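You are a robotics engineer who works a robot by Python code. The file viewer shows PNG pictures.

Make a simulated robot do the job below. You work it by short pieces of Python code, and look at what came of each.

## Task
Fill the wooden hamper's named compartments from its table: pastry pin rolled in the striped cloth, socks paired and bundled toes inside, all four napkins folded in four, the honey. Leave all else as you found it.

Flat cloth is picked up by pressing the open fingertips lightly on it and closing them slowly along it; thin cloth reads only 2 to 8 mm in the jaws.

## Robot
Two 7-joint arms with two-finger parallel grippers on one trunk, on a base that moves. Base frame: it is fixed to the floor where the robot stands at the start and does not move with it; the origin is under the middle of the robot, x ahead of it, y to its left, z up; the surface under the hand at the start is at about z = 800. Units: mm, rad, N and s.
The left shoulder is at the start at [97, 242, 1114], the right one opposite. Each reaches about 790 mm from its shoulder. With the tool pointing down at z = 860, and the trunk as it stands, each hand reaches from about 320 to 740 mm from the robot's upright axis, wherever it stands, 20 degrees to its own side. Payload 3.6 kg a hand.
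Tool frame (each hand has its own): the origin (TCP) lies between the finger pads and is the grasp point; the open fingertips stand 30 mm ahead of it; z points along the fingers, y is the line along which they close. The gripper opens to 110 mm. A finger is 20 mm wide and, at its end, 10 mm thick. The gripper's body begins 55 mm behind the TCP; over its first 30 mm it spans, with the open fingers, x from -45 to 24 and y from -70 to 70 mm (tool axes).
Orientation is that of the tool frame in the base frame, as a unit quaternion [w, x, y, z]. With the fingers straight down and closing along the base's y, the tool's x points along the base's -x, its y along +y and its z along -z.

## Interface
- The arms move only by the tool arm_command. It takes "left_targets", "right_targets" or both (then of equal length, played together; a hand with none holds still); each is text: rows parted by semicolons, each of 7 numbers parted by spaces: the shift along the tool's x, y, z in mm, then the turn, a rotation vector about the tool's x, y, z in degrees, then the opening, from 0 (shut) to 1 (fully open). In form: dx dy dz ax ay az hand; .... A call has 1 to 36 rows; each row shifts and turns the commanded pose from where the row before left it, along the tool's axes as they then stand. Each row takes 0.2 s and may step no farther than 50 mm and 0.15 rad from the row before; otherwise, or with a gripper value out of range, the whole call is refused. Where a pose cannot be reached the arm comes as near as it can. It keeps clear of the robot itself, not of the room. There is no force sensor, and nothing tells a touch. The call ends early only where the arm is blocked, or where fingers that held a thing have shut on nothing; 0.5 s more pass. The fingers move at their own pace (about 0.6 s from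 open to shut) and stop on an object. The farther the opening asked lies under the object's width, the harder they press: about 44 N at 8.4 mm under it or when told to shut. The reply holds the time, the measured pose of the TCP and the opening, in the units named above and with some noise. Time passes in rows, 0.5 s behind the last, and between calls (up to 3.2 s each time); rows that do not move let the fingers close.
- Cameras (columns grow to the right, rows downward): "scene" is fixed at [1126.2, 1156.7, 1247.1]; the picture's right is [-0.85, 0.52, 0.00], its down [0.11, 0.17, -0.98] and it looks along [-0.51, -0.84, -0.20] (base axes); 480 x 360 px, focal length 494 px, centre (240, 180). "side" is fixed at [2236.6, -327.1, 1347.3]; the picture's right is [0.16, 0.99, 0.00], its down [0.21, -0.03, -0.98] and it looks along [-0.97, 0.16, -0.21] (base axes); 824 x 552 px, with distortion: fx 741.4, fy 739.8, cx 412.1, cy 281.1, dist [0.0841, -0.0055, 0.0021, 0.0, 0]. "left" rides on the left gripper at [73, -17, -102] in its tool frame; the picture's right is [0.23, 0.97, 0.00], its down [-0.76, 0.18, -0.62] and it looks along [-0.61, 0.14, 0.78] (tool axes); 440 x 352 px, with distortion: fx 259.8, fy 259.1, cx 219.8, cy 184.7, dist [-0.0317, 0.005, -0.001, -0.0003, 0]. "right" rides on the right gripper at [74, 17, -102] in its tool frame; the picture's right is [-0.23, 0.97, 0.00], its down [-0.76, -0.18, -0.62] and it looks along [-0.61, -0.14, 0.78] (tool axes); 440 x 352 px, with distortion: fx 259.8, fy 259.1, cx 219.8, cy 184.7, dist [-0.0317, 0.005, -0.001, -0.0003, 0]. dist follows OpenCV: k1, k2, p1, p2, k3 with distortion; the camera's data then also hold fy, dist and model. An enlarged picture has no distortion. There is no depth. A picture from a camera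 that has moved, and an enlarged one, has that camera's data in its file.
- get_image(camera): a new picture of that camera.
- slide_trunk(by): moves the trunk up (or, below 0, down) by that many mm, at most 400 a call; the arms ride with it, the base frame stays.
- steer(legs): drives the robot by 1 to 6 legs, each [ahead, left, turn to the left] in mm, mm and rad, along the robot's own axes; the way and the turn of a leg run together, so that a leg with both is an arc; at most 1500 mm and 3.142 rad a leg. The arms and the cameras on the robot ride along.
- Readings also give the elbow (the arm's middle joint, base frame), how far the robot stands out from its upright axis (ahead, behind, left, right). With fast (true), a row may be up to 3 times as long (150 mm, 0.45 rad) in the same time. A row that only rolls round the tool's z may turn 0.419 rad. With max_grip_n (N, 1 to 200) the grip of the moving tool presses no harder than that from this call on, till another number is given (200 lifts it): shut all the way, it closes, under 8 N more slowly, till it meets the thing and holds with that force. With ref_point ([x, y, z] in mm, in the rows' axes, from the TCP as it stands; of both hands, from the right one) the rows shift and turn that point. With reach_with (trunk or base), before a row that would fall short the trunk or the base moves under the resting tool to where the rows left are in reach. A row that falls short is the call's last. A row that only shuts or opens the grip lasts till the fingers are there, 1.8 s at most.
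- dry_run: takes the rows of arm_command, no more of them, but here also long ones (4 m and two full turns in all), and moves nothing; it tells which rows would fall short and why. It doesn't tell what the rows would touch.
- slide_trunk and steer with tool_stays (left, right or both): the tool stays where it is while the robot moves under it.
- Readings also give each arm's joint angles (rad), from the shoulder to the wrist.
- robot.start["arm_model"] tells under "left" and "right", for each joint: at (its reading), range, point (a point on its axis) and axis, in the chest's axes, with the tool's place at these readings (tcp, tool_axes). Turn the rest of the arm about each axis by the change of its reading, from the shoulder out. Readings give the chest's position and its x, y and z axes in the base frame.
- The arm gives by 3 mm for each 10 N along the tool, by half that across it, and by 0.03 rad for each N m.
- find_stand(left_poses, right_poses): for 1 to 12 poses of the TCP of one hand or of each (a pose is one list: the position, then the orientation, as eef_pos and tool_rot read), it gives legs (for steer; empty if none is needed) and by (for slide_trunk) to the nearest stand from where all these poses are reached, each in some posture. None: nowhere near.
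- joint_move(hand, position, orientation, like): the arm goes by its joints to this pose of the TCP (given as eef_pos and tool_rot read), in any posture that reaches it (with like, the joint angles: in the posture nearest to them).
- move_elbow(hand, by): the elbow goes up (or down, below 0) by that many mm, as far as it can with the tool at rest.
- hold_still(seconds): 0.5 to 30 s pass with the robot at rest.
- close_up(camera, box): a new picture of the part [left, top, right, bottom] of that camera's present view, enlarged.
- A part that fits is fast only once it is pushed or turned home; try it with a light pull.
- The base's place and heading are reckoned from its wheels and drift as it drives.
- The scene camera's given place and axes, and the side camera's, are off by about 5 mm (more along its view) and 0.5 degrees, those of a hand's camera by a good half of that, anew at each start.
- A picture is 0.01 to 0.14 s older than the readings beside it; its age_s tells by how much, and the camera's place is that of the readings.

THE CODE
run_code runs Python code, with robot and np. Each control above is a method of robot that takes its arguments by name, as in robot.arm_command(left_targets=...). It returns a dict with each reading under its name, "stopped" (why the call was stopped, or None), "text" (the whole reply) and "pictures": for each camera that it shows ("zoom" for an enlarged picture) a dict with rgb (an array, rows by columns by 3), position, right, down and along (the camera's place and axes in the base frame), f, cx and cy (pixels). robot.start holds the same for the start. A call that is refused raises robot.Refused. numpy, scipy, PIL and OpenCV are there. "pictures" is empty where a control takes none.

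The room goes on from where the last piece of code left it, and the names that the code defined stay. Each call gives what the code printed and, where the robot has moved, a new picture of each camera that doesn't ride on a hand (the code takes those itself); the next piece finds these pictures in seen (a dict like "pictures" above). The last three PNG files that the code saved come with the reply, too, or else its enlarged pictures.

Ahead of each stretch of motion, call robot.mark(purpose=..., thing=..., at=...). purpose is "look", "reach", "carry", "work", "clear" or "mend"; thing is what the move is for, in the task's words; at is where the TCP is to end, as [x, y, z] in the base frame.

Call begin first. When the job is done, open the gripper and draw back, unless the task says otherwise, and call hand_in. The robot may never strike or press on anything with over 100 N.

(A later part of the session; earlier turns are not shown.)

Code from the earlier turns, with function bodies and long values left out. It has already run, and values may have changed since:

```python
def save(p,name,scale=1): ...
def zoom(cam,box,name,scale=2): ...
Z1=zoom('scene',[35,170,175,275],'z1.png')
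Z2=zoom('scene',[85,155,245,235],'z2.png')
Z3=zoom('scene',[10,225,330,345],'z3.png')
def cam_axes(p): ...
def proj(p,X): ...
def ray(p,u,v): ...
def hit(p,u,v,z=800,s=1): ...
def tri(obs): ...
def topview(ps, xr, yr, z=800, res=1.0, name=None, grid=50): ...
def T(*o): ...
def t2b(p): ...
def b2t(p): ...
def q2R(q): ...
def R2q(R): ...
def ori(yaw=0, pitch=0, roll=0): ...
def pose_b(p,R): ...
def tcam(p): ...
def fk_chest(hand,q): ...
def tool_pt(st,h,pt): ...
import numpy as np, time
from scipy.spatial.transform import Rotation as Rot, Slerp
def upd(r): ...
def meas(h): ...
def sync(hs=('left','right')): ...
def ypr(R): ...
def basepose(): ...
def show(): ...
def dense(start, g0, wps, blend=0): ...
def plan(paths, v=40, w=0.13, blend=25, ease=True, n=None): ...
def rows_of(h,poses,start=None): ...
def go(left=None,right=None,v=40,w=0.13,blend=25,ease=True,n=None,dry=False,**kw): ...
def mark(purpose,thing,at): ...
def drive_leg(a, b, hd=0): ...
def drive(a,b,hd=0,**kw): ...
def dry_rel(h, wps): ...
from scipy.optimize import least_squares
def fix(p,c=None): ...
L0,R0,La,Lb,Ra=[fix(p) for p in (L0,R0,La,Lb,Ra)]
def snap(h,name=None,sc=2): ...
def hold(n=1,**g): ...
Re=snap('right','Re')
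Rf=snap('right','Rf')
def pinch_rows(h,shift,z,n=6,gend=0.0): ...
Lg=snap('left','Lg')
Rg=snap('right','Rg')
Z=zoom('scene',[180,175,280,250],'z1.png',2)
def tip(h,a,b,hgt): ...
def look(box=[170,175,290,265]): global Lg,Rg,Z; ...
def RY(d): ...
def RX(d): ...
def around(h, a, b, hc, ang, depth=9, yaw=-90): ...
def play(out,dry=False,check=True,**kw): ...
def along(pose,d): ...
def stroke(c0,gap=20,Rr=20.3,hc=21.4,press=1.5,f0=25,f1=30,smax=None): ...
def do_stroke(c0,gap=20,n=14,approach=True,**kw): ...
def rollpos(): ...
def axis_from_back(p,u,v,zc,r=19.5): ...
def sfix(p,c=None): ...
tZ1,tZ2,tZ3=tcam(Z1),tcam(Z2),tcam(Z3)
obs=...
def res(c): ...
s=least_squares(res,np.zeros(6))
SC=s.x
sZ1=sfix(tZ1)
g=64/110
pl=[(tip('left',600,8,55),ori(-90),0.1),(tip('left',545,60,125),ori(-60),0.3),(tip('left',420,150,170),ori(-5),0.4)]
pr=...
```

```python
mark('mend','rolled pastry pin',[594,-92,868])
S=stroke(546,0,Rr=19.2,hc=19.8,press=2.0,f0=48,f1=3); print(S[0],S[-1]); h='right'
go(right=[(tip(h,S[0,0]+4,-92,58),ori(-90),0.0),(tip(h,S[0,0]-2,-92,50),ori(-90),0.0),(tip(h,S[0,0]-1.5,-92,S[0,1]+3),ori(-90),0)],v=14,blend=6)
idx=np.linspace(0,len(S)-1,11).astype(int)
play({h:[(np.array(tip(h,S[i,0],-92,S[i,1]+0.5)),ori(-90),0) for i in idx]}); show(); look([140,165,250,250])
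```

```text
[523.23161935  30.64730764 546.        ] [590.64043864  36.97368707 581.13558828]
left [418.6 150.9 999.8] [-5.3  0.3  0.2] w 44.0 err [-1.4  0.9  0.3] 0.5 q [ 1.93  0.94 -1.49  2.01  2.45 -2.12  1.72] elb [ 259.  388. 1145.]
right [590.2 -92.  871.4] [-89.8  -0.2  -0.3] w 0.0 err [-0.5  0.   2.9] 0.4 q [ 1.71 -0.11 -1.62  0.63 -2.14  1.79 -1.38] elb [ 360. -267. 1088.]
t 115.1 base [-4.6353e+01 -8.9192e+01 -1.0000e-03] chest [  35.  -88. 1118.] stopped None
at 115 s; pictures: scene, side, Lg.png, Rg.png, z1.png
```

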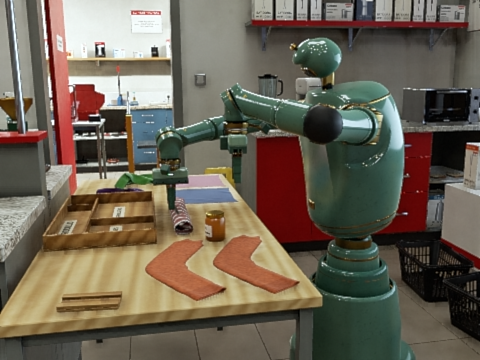

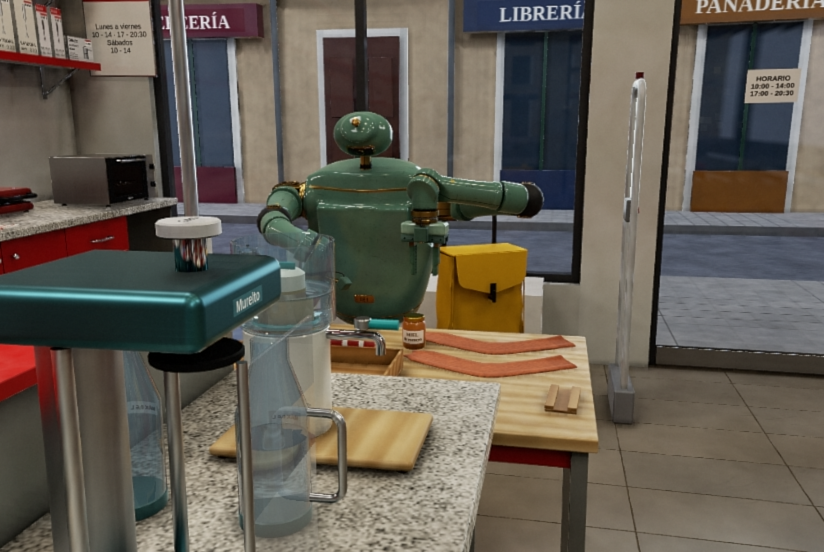

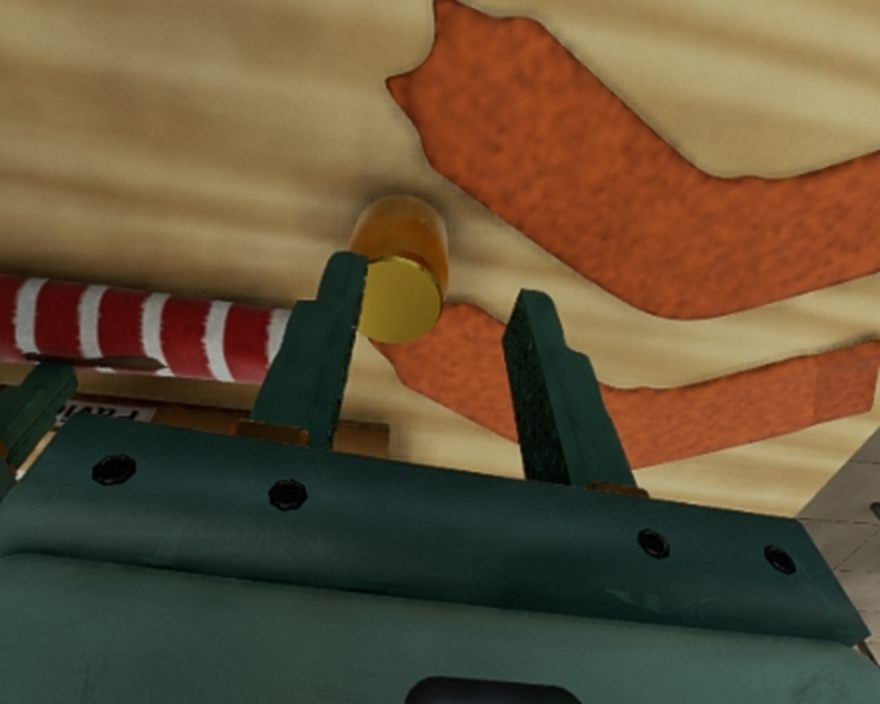

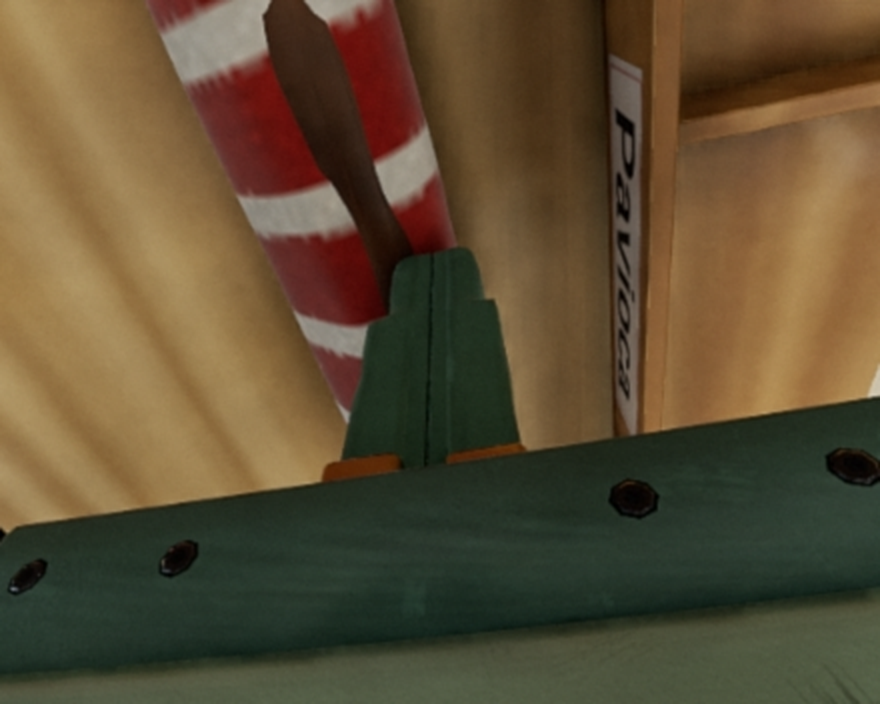

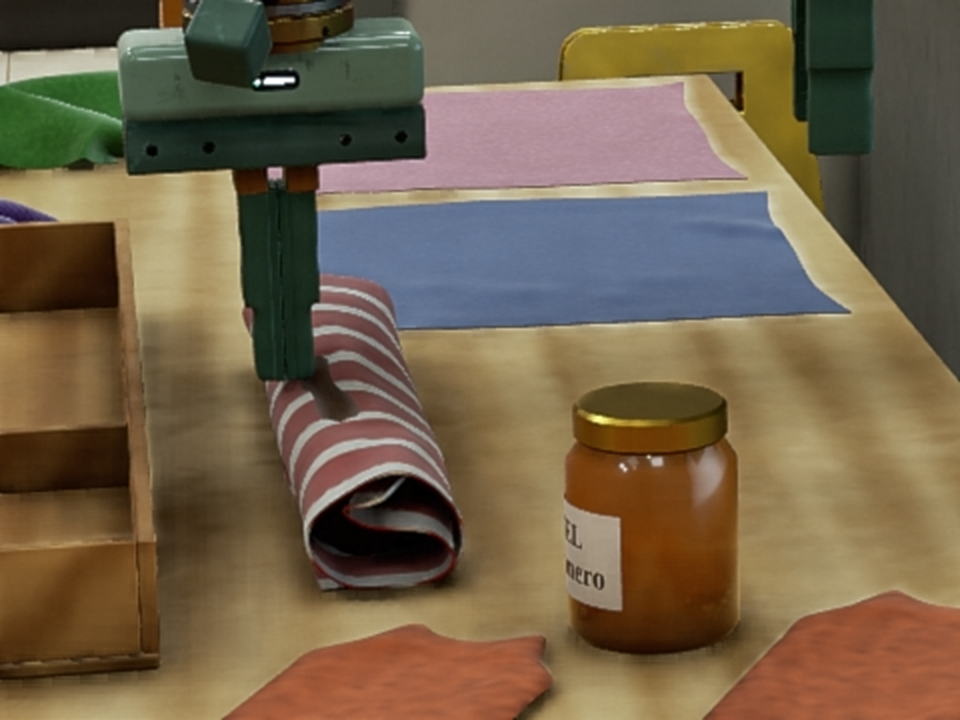

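```python
print('R',[hit(Rg,u,v,821,2).round(1) for u,v in ((240,205),(440,180),(145,2),(395,2))],hit(Rg,350,170,838,2).round(1))
h='right'
go(right=[(tip(h,588,-92,40),ori(-90),0.0),(tip(h,587,-92,43),ori(-90),0.0),(tip(h,584,-92,51),ori(-90),0.0),(tip(h,563,-92,51),ori(-90),0.0)],v=7,blend=3); show(); look([140,165,250,250])
```

```text
R [array([534.8, -66.7, 821. ]), array([592.6, -72.4, 821. ]), array([534.7, -16.6, 821. ]), array([591.5, -30. , 821. ])] [573.2 -59.8 838. ]
left [419.  150.8 999.8] [-5.3  0.2  0.2] w 44.0 err [-1.   0.8  0.3] 0.4 q [ 1.93  0.94 -1.49  2.01  2.46 -2.12  1.72] elb [ 259.  388. 1145.]
right [562.5 -92.3 881.5] [-89.8  -0.1  -0.2] w 0.0 err [-0.5 -0.3 -0.5] 0.3 q [ 1.72  0.01 -1.59  0.94 -2.19  1.83 -1.23] elb [ 366. -305. 1090.]
t 116.9 base [-4.6447e+01 -8.9226e+01 -1.0000e-03] chest [  36.  -89. 1117.] stopped None
at 117 s; pictures: scene, side, Lg.png, Rg.png, z1.png
```

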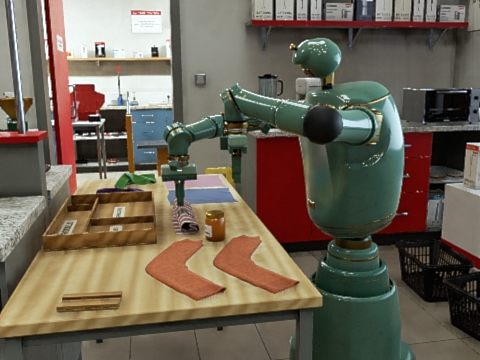

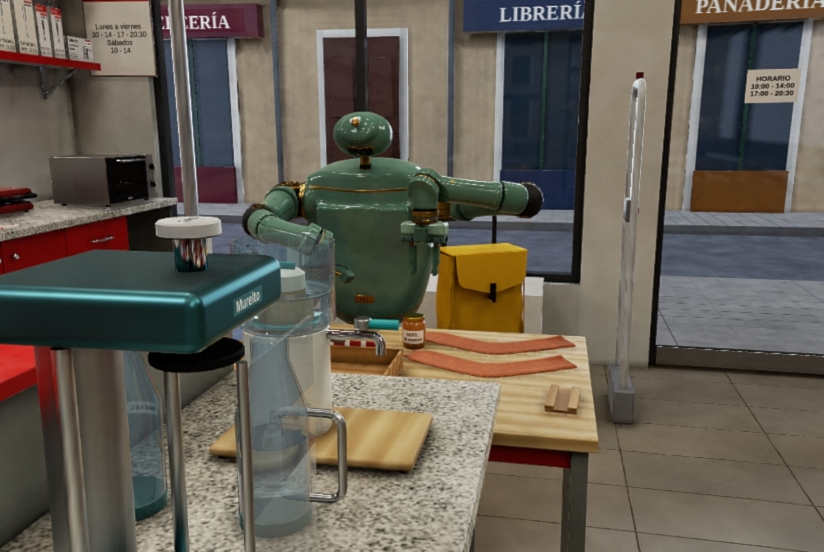

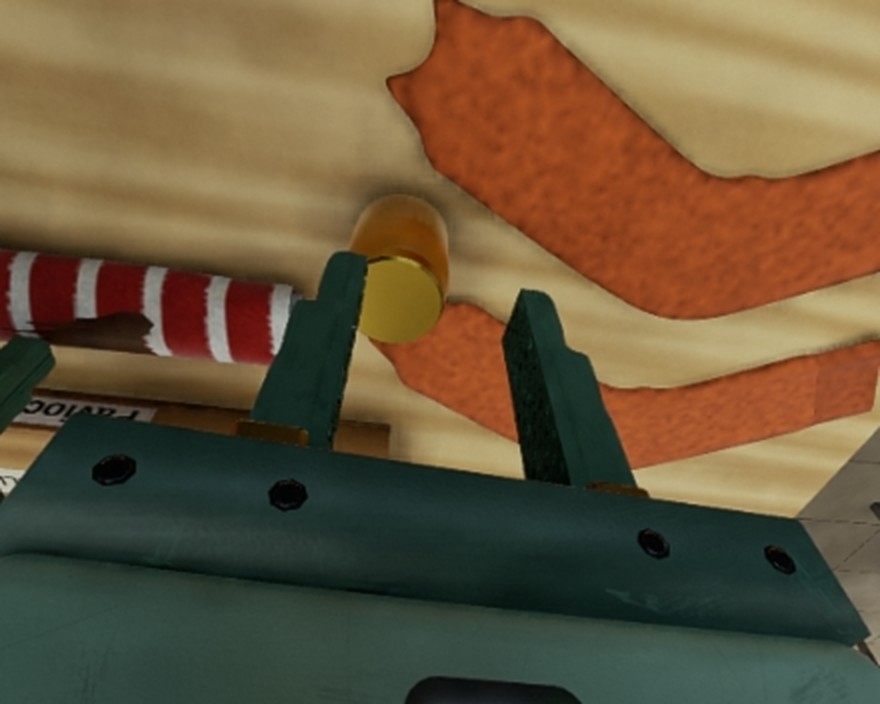

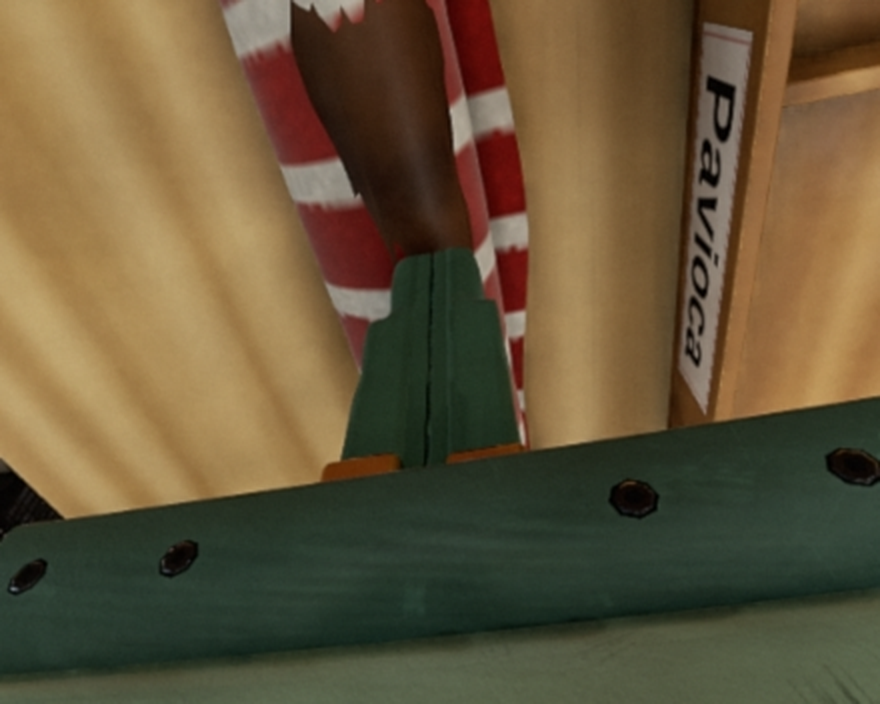

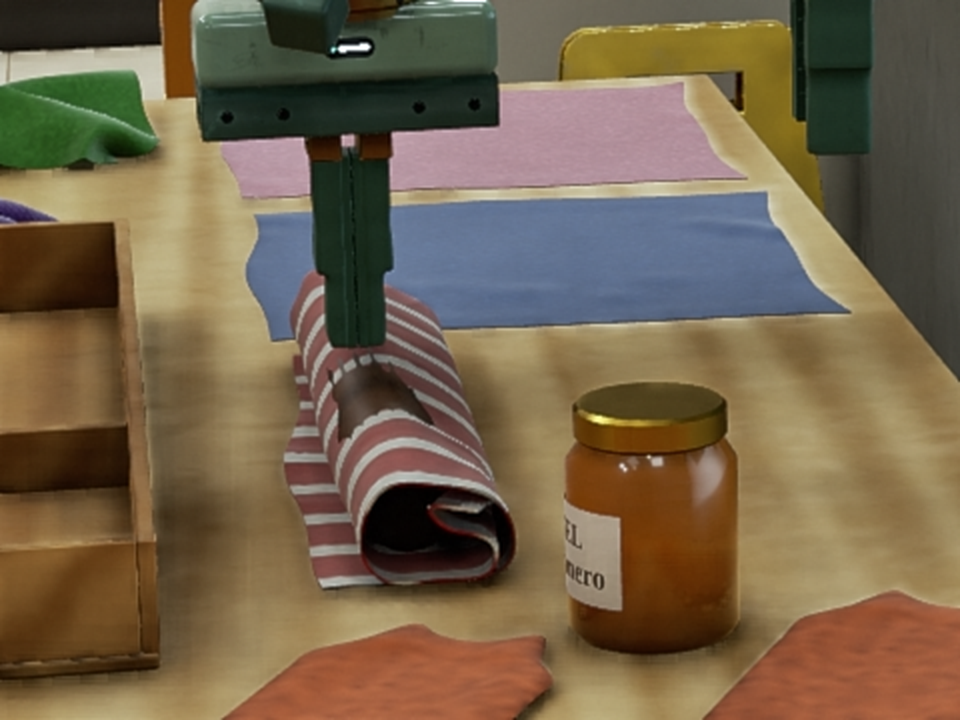

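```python
print('R',[hit(Rg,u,v,821,2).round(1) for u,v in ((285,185),(487,200),(222,2),(447,2))],hit(Rg,400,150,838,2).round(1))
c0=float(hit(Rg,487,200,821,2)[0]-20); print(c0)
S=stroke(c0,0,Rr=19.2,hc=19.8,press=2.0,f0=48,f1=8); print(S[0],S[-1]); h='right'; c=S[-1,2]-3
mark('reach','rolled pastry pin',[c,-92,843])
go(right=[(tip(h,S[0,0]+2,-92,52),ori(-90),0.0),(tip(h,S[0,0]-2,-92,46),ori(-90),0.0),(tip(h,S[0,0]-1.5,-92,S[0,1]+3),ori(-90),0)],v=14,blend=6)
idx=np.linspace(0,len(S)-1,10).astype(int)
rows=[(np.array(tip(h,S[i,0],-92,S[i,1]+0.5)),ori(-90),0) for i in idx]
g=60/110
rows+=[(np.array(tip(h,a,-92,z)),ori(-90),gg) for a,z,gg in ((c+11,43,0.15),(c+3,43,g),(c-1,36,g),(c-1,24,g),(c-1,14,g),(c-1,11,g),(c-1,11,0.42),(c-1,11,0.3),(c-1,11,0.2),(c-1,11,0.2))]
play({h:rows},max_grip_n=30); show(); look([140,165,250,250])
```

```text
R [array([518.4, -67.3, 821. ]), array([576.8, -85.1, 821. ]), array([521.1, -20.9, 821. ]), array([575.5, -33.5, 821. ])] [557.2 -60.8 838. ]
556.8031860526901
[534.0348054   30.64730764 556.80318605] [604.83809318  36.81314692 593.66596964]
left [418.9 150.8 999.7] [-5.3  0.2  0.2] w 44.0 err [-1.1  0.8  0.2] 0.4 q [ 1.93  0.94 -1.49  2.01  2.45 -2.12  1.72] elb [ 259.  388. 1145.]
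right [588.8 -91.6 841.7] [-89.9   0.1  -0.1] w 40.2 err [-0.9  0.4 -0.3] 0.1 q [ 1.66 -0.13 -1.62  0.61 -2.15  1.74 -1.37] elb [ 357. -262. 1071.]
t 123.3 base [-4.6447e+01 -8.9226e+01 -1.0000e-03] chest [  36.  -88. 1117.] stopped None
at 123 s; pictures: scene, side, Lg.png, Rg.png, z1.png
```

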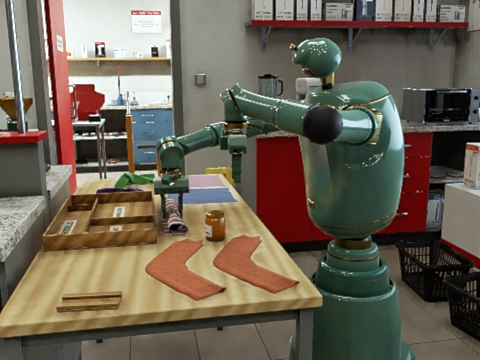

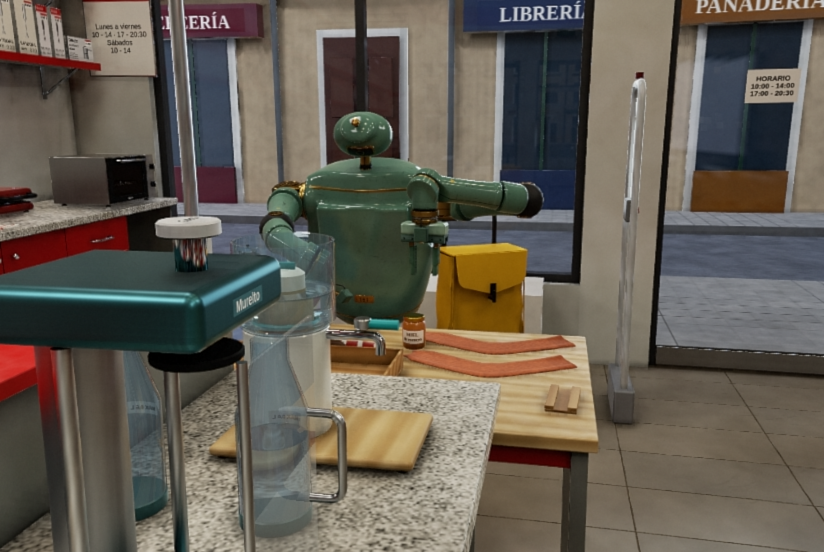

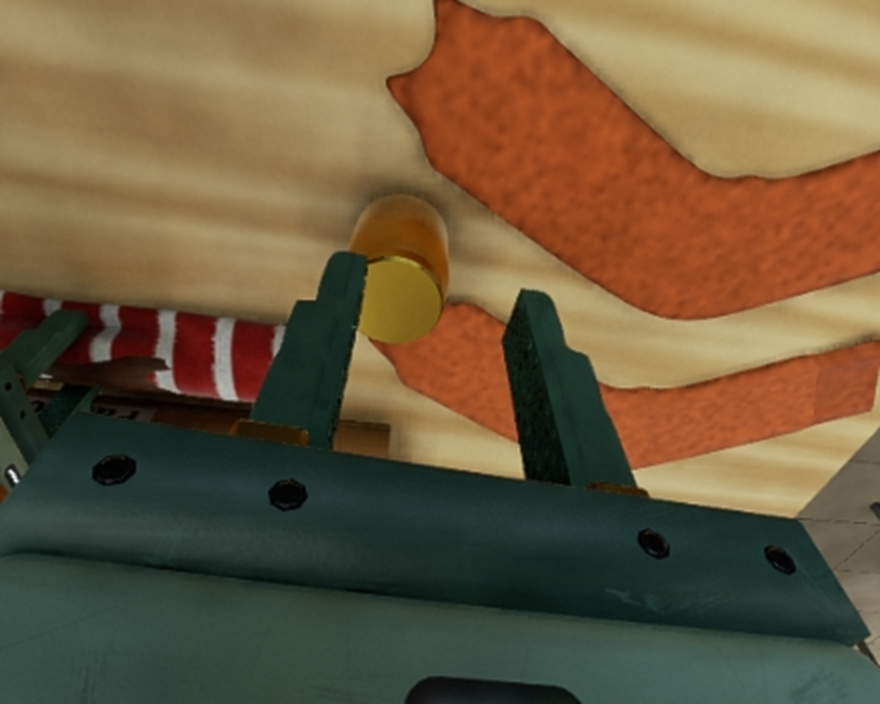

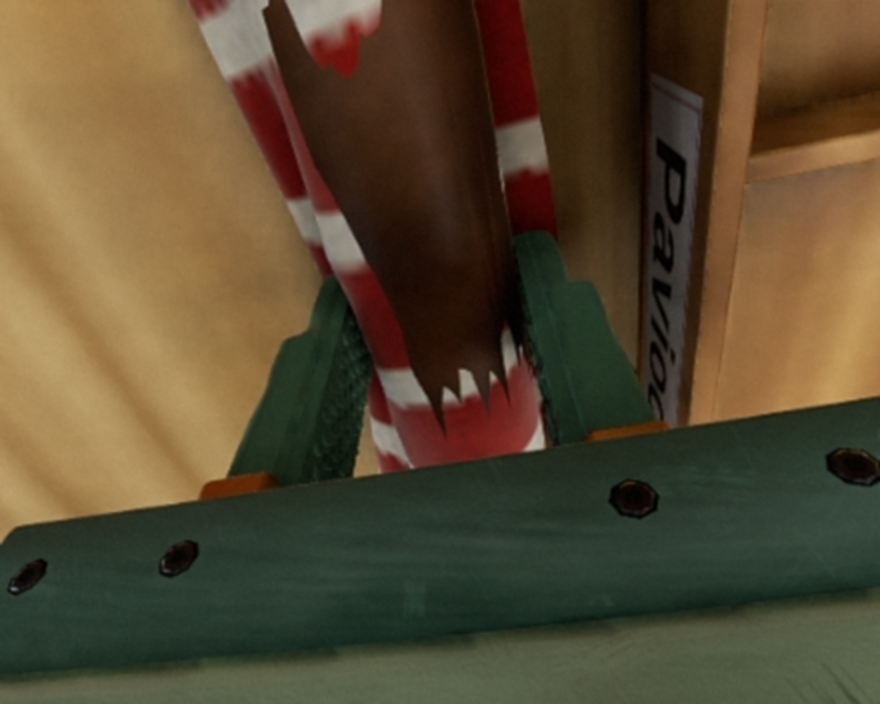

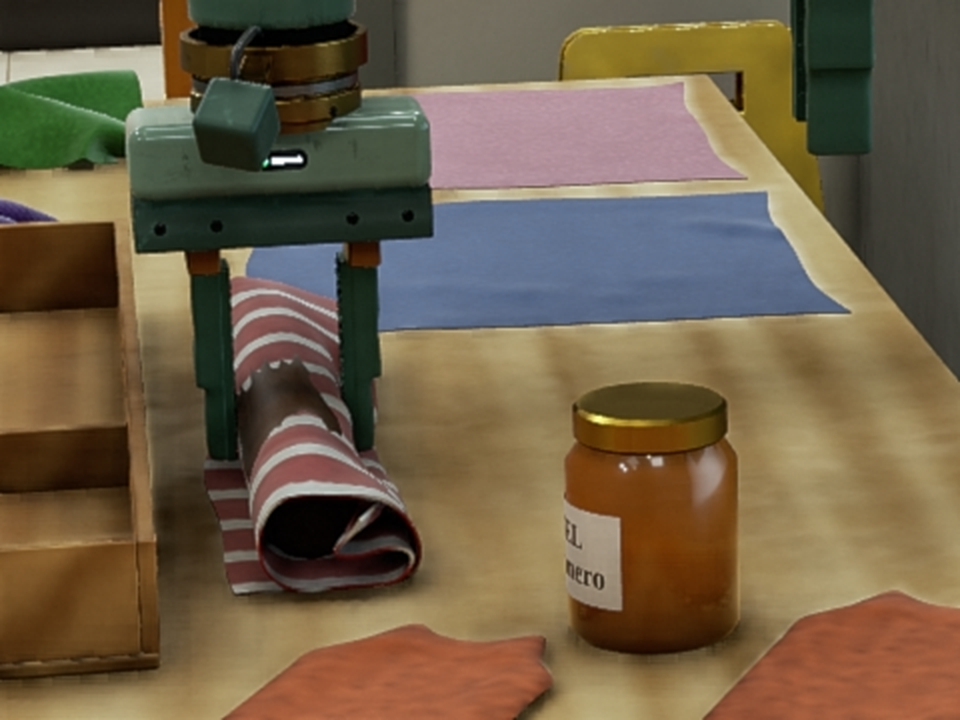

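```python
mark('carry','rolled pastry pin',[882,-56,850])
go(right=[([586,-92,880],ori(-90)),([600,-85,955],ori(-90))],v=25); 
look([130,150,250,245]); Zs=Z; save(Zs,'z0.png',2)
r=drive(122,110,np.radians(25),tool_stays='right'); print(r['text'][:300]); show()
Lg=snap('left','Lg'); Rg=snap('right','Rg')
```

```text
clock: 135.1
left_eef_pos: [588.0, 345.6, 999.5]
left_tool_rot: [0.002, 0.0, 1.0, 0.002]
left_gripper_width: 44.0
left_joint angles: [1.927, 0.939, -1.487, 2.011, 2.452, -2.121, 1.719]
left_elbow: [405.9, 567.1, 1145.0]
right_eef_pos: [531.5, -280.5, 954.5]
right_tool_rot: [-0.002, 0.818, 0.575, -0.
left [432.5 527.4 999.5] [20.2  0.2  0.2] w 44.0 err [0. 0. 0.] 0.0 q [ 1.93  0.94 -1.49  2.01  2.45 -2.12  1.72] elb [ 185.  672. 1145.]
right [595.7 -79.7 954.5] [-89.6   0.1  -0.4] w 40.2 err [0. 0. 0.] 0.0 q [ 1.82  1.6  -1.48  2.35 -2.16  2.04 -1.06] elb [ 465. -337. 1117.]
t 135.1 base [118.073 112.915   0.45 ] chest [ 190.  146. 1118.] stopped None
at 136 s; pictures: scene, side, z0.png, Lg.png, Rg.png
```

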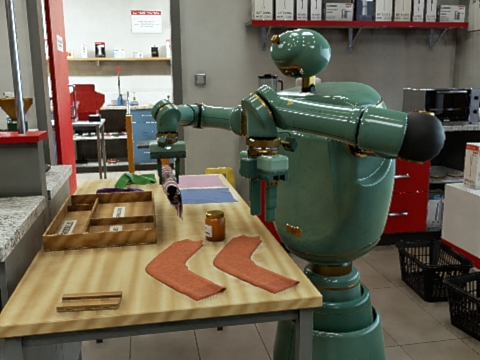

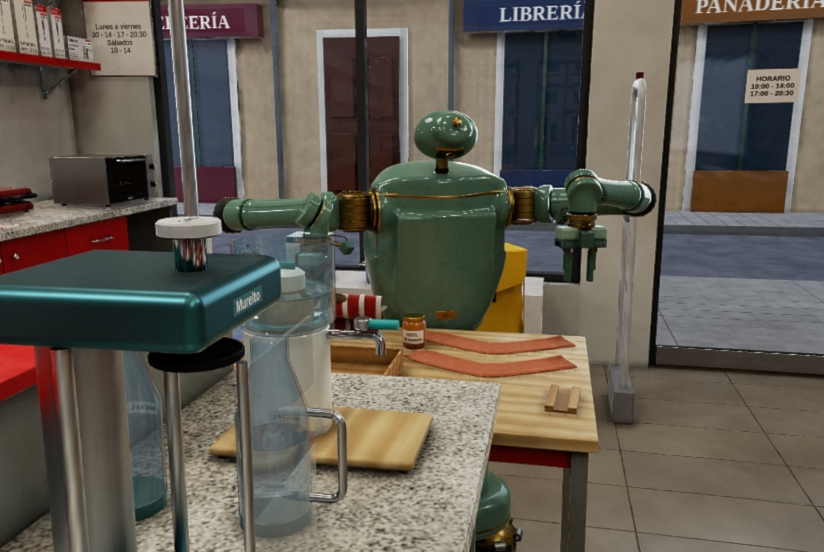

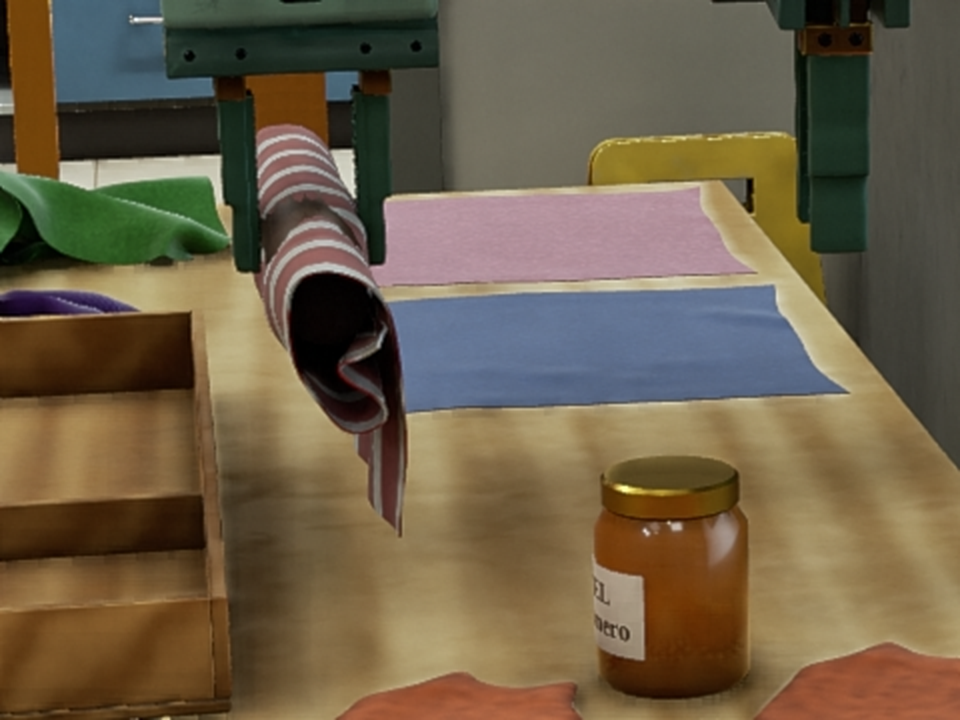

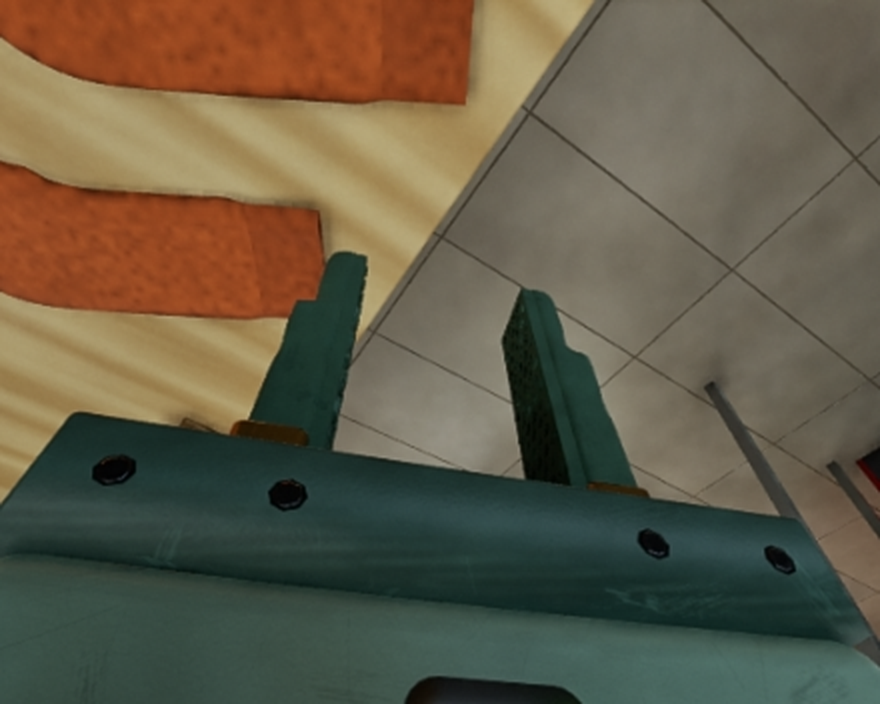

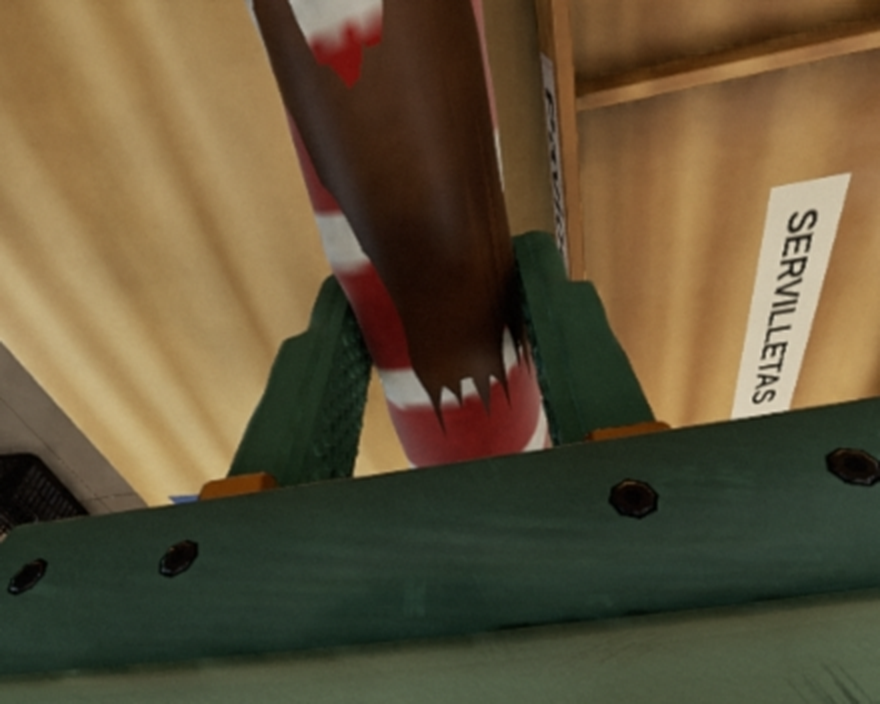

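```python
Z=sfix(tcam(zoom('scene',[140,160,210,225],'z1.png',2)))
print('wall top',[hit(Rg,u,v,845,2).round(1) for u,v in ((552,2),(570,280))],'divider',[hit(Rg,u,v,831,2).round(1) for u,v in ((577,103),(878,40))])
print('socks',[hit(Lg,u,v,803,2).round(1) for u,v in ((465,103),(319,210))], 'were',hit(L0,690,367,803,2).round(1),hit(La,638,69,803,2).round(1))
print(hit(Ra,322,345,831,2).round(1),hit(Ra,378,470,831,2).round(1))
```

```text
wall top [array([640.9, -31.3, 845. ]), array([ 639.6, -135.4,  845. ])] divider [array([649.4, -66.9, 831. ]), array([757.5, -67.9, 831. ])]
socks [array([408.3, 529. , 803. ]), array([503.2, 489.8, 803. ])] were [406.2 533.1 803. ] [508.5 494.5 803. ]
[659.4 -55.6 831. ] [776. -58. 831.]
at 136 s; pictures: z1.png
```

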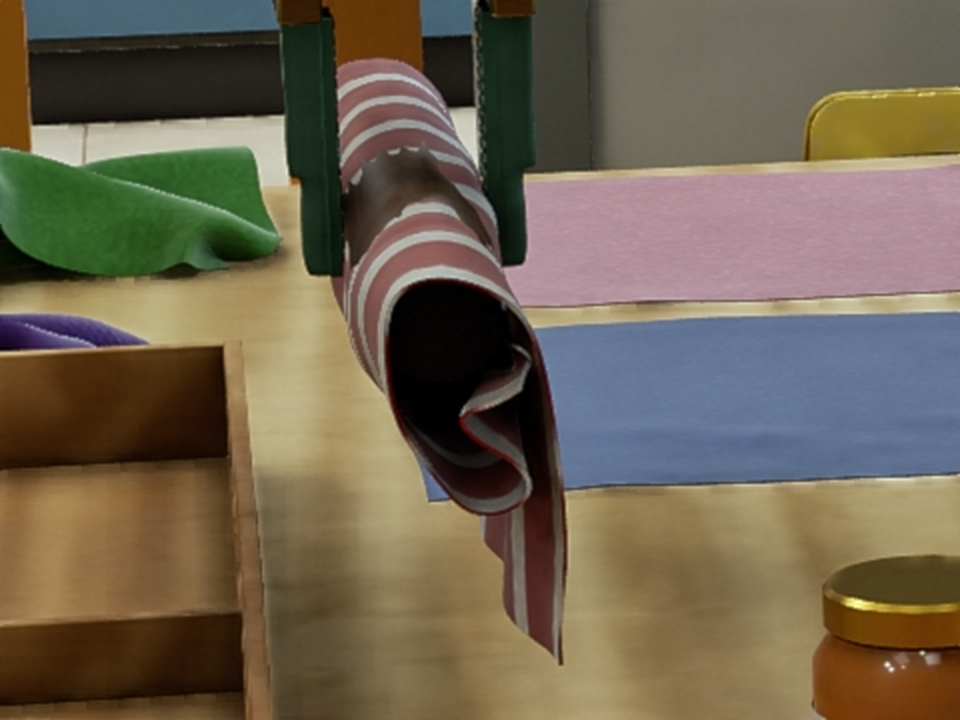

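```python
SD=tcam(robot.get_image(camera='side')['pictures']['side']); sZ3=sfix(tZ3)
for z in (860,880,900,920):
    print(z,[hit(SD,u,v,z).round(0)[:2] for u,v in ((501,383),(335,374))],[hit(sZ3,u,v,z,2).round(0)[:2] for u,v in ((106,230),(0,365),(186,138),(112,210))])
def ax(a,z,ang,b=-63): 
    R=RY(ang)*ori(-90); return np.array([a,b,z+1.5])-R.apply([0,0,20]),R
path=[ax(780,930,-6,-70),ax(900,905,-14),ax(922,876,-16),ax(906,859,-12),ax(891,843,-7),ax(881,828,-3)]
go(right=path,dry=True)
```

```text
860 [array([856., 373.]), array([867.,  47.])] [array([1011., -270.]), array([1005.,  231.]), array([1007., -918.]), array([1025., -383.])]
880 [array([911., 377.]), array([922.,  64.])] [array([ 994., -179.]), array([988., 297.]), array([ 990., -793.]), array([1006., -285.])]
900 [array([967., 381.]), array([977.,  81.])] [array([976., -87.]), array([970., 362.]), array([ 972., -668.]), array([ 987., -188.])]
920 [array([1023.,  384.]), array([1032.,   98.])] [array([958.,   4.]), array([953., 428.]), array([ 955., -543.]), array([969., -91.])]
12 rows: every row is in reach
at 136 s; pictures: scene, side
```

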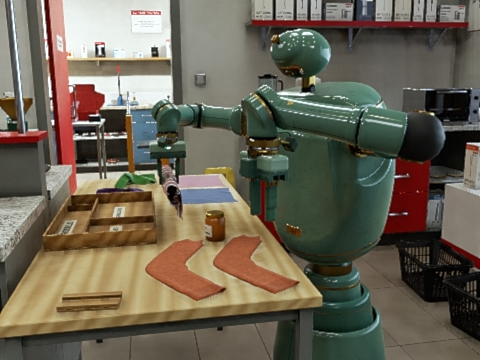

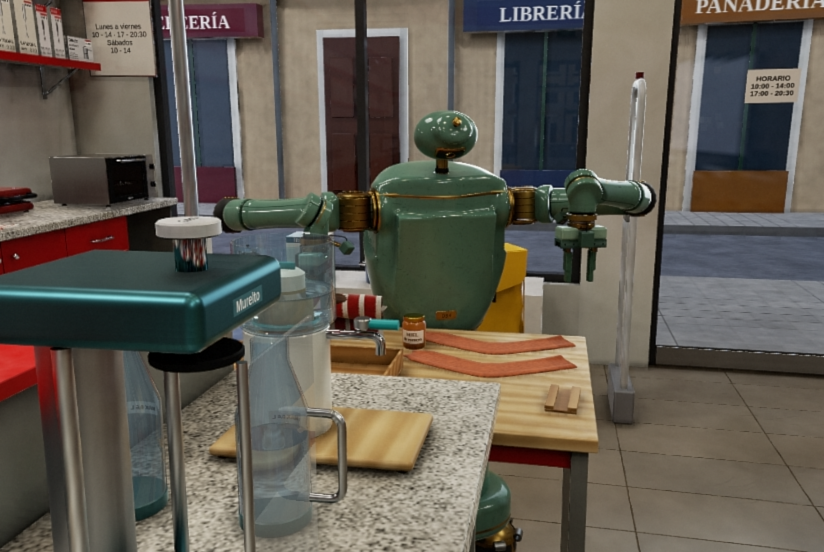

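```python
go(right=[ax(760,932,-8,-70),ax(880,912,-18),ax(905,890,-22)],v=35); show()
Rg=snap('right','Rg'); Z=sfix(tcam(zoom('scene',[10,140,130,250],'z1.png',2)))
```

```text
left [432.8 526.9 999.7] [20.2  0.2  0.2] w 44.0 err [ 0.3 -0.4  0.2] 0.0 q [ 1.93  0.94 -1.49  2.01  2.45 -2.12  1.72] elb [ 186.  673. 1145.]
right [896.8 -63.3 909.7] [-90.1  -0.1  21.8] w 40.2 err [-0.7 -0.3 -0.3] 0.2 q [ 1.66  1.06 -1.46  1.29 -2.31  1.49 -1.28] elb [ 582. -221. 1094.]
t 138.5 base [118.107 112.822   0.45 ] chest [ 190.  146. 1118.] stopped None
at 139 s; pictures: scene, side, Rg.png, z1.png
```

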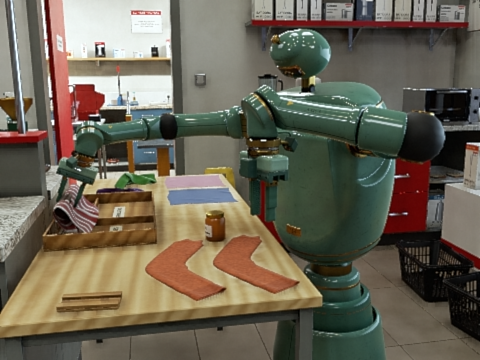

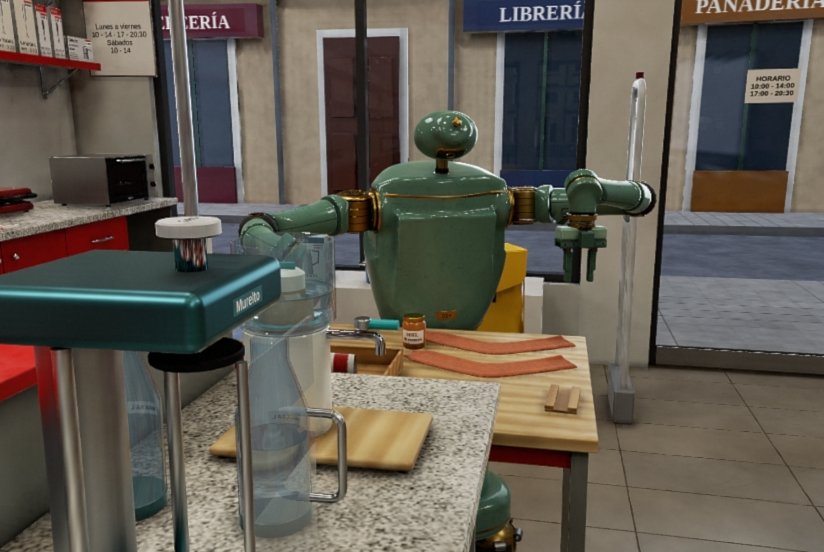

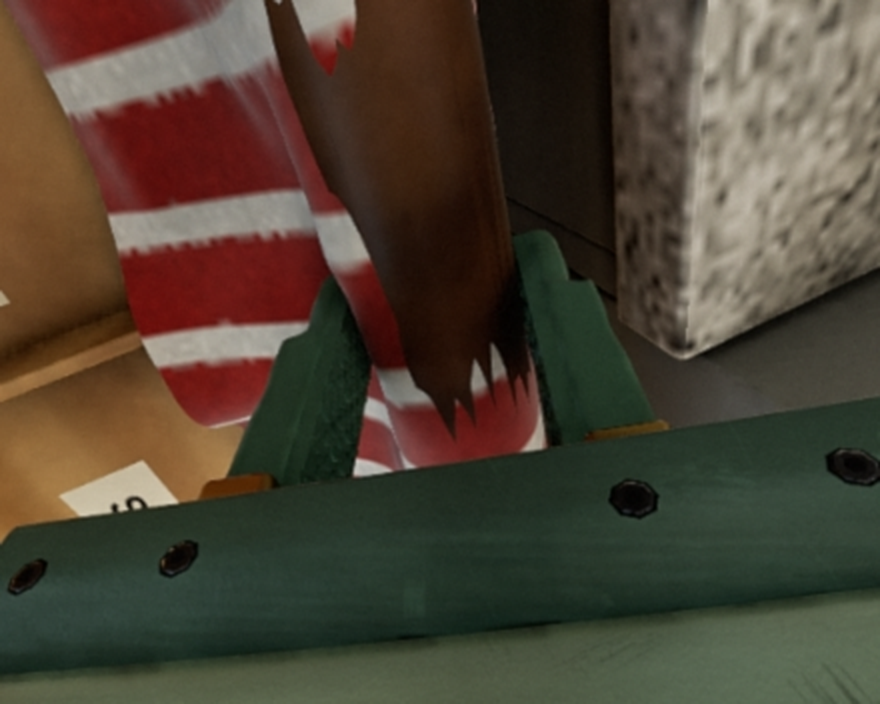

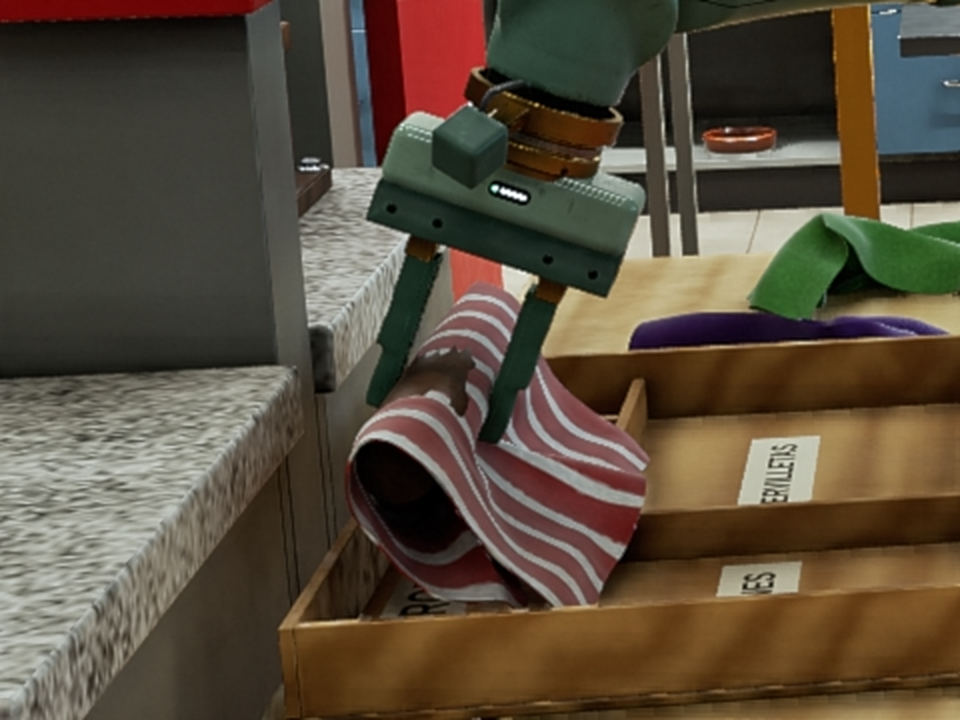

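```python
Z=sfix(tcam(zoom('scene',[45,180,110,245],'z1.png',2)))
Rg=snap('right','Rg')
Z2_=zoom('side',[300,330,400,390],'z2.png',1)
```

```text
at 139 s; pictures: z1.png, Rg.png, z2.png
```

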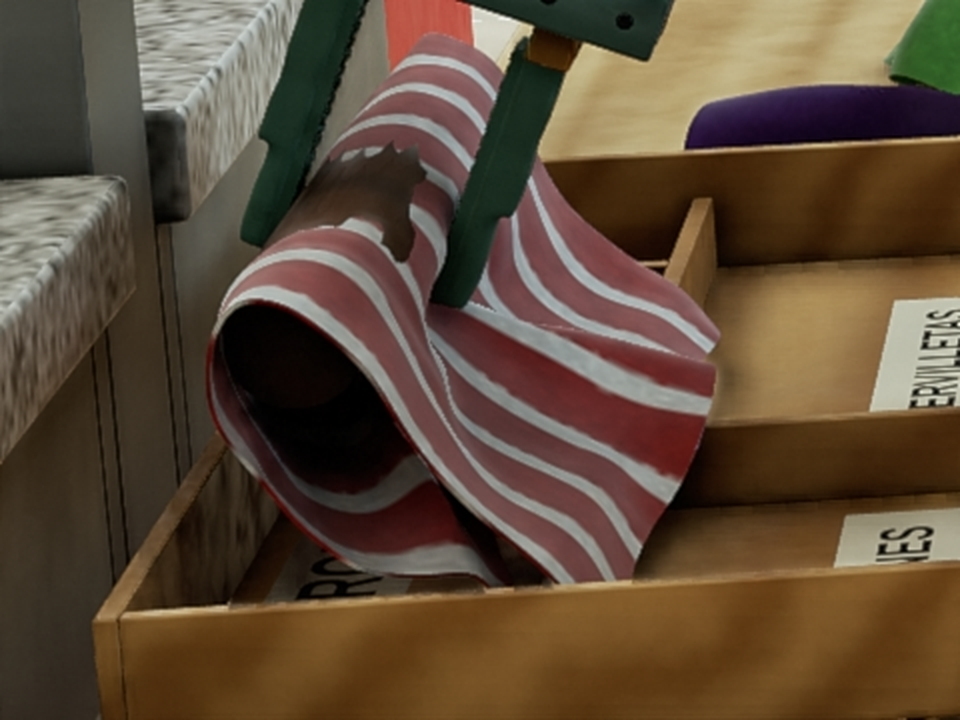

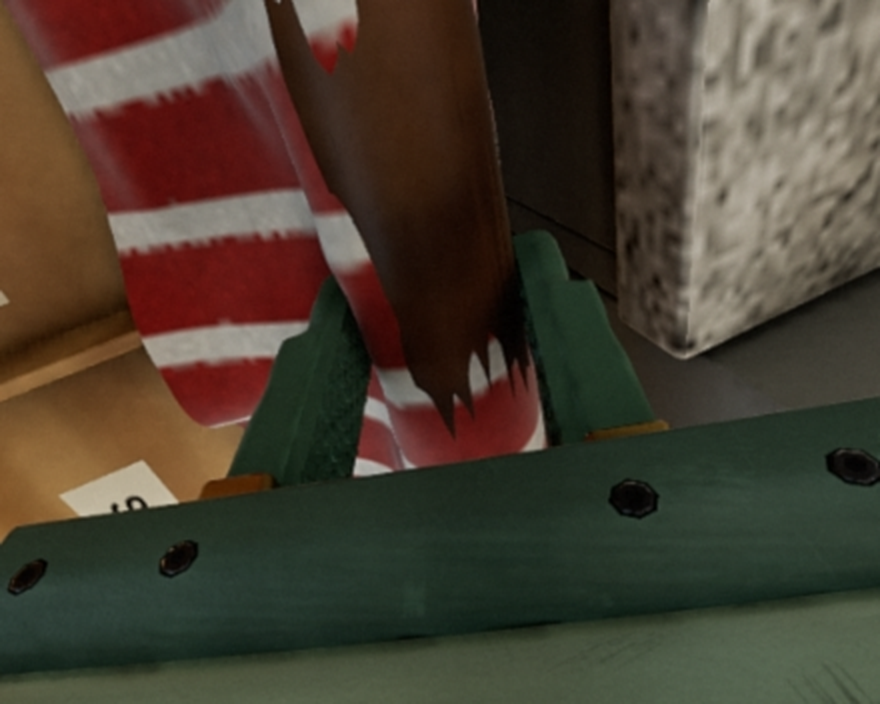

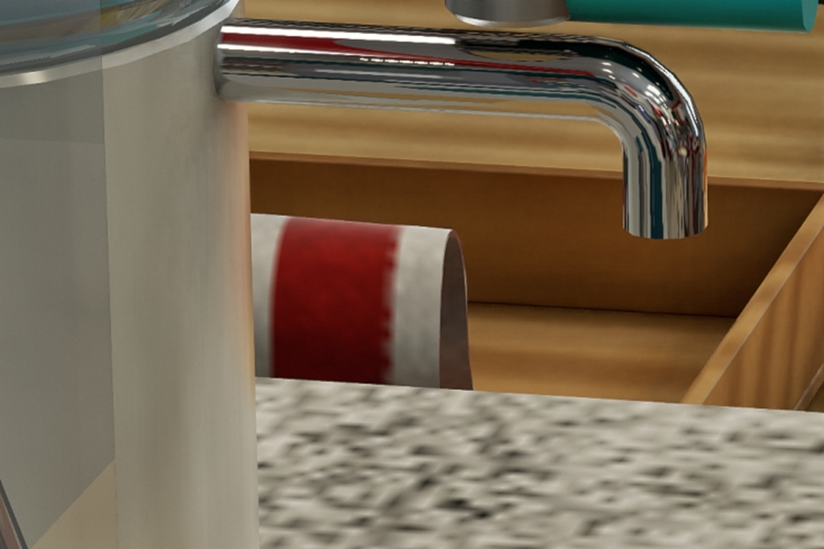

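```python
mark('mend','rolled pastry pin',[800,-63,1000])
go(right=[ax(895,945,-15),ax(800,980,0)],v=30); show()
Z=sfix(tcam(zoom('scene',[60,140,150,225],'z1.png',2)))
Rg=snap('right','Rg')
Z2_=zoom('side',[250,270,400,380],'z2.png',1)
```

```text
left [432.8 526.9 999.6] [20.2  0.2  0.2] w 44.0 err [ 0.3 -0.4  0.1] 0.0 q [ 1.93  0.94 -1.49  2.01  2.45 -2.12  1.72] elb [ 186.  673. 1145.]
right [ 799.3  -64.1 1001.1] [-90.   -0.3   0.2] w 40.2 err [-0.7 -1.1 -0.4] 0.3 q [ 1.98  1.12 -1.59  1.42 -2.25  2.14 -1.56] elb [ 570. -238. 1144.]
t 140.9 base [118.107 112.822   0.45 ] chest [ 190.  146. 1118.] stopped None
at 141 s; pictures: scene, side, z1.png, Rg.png, z2.png
```

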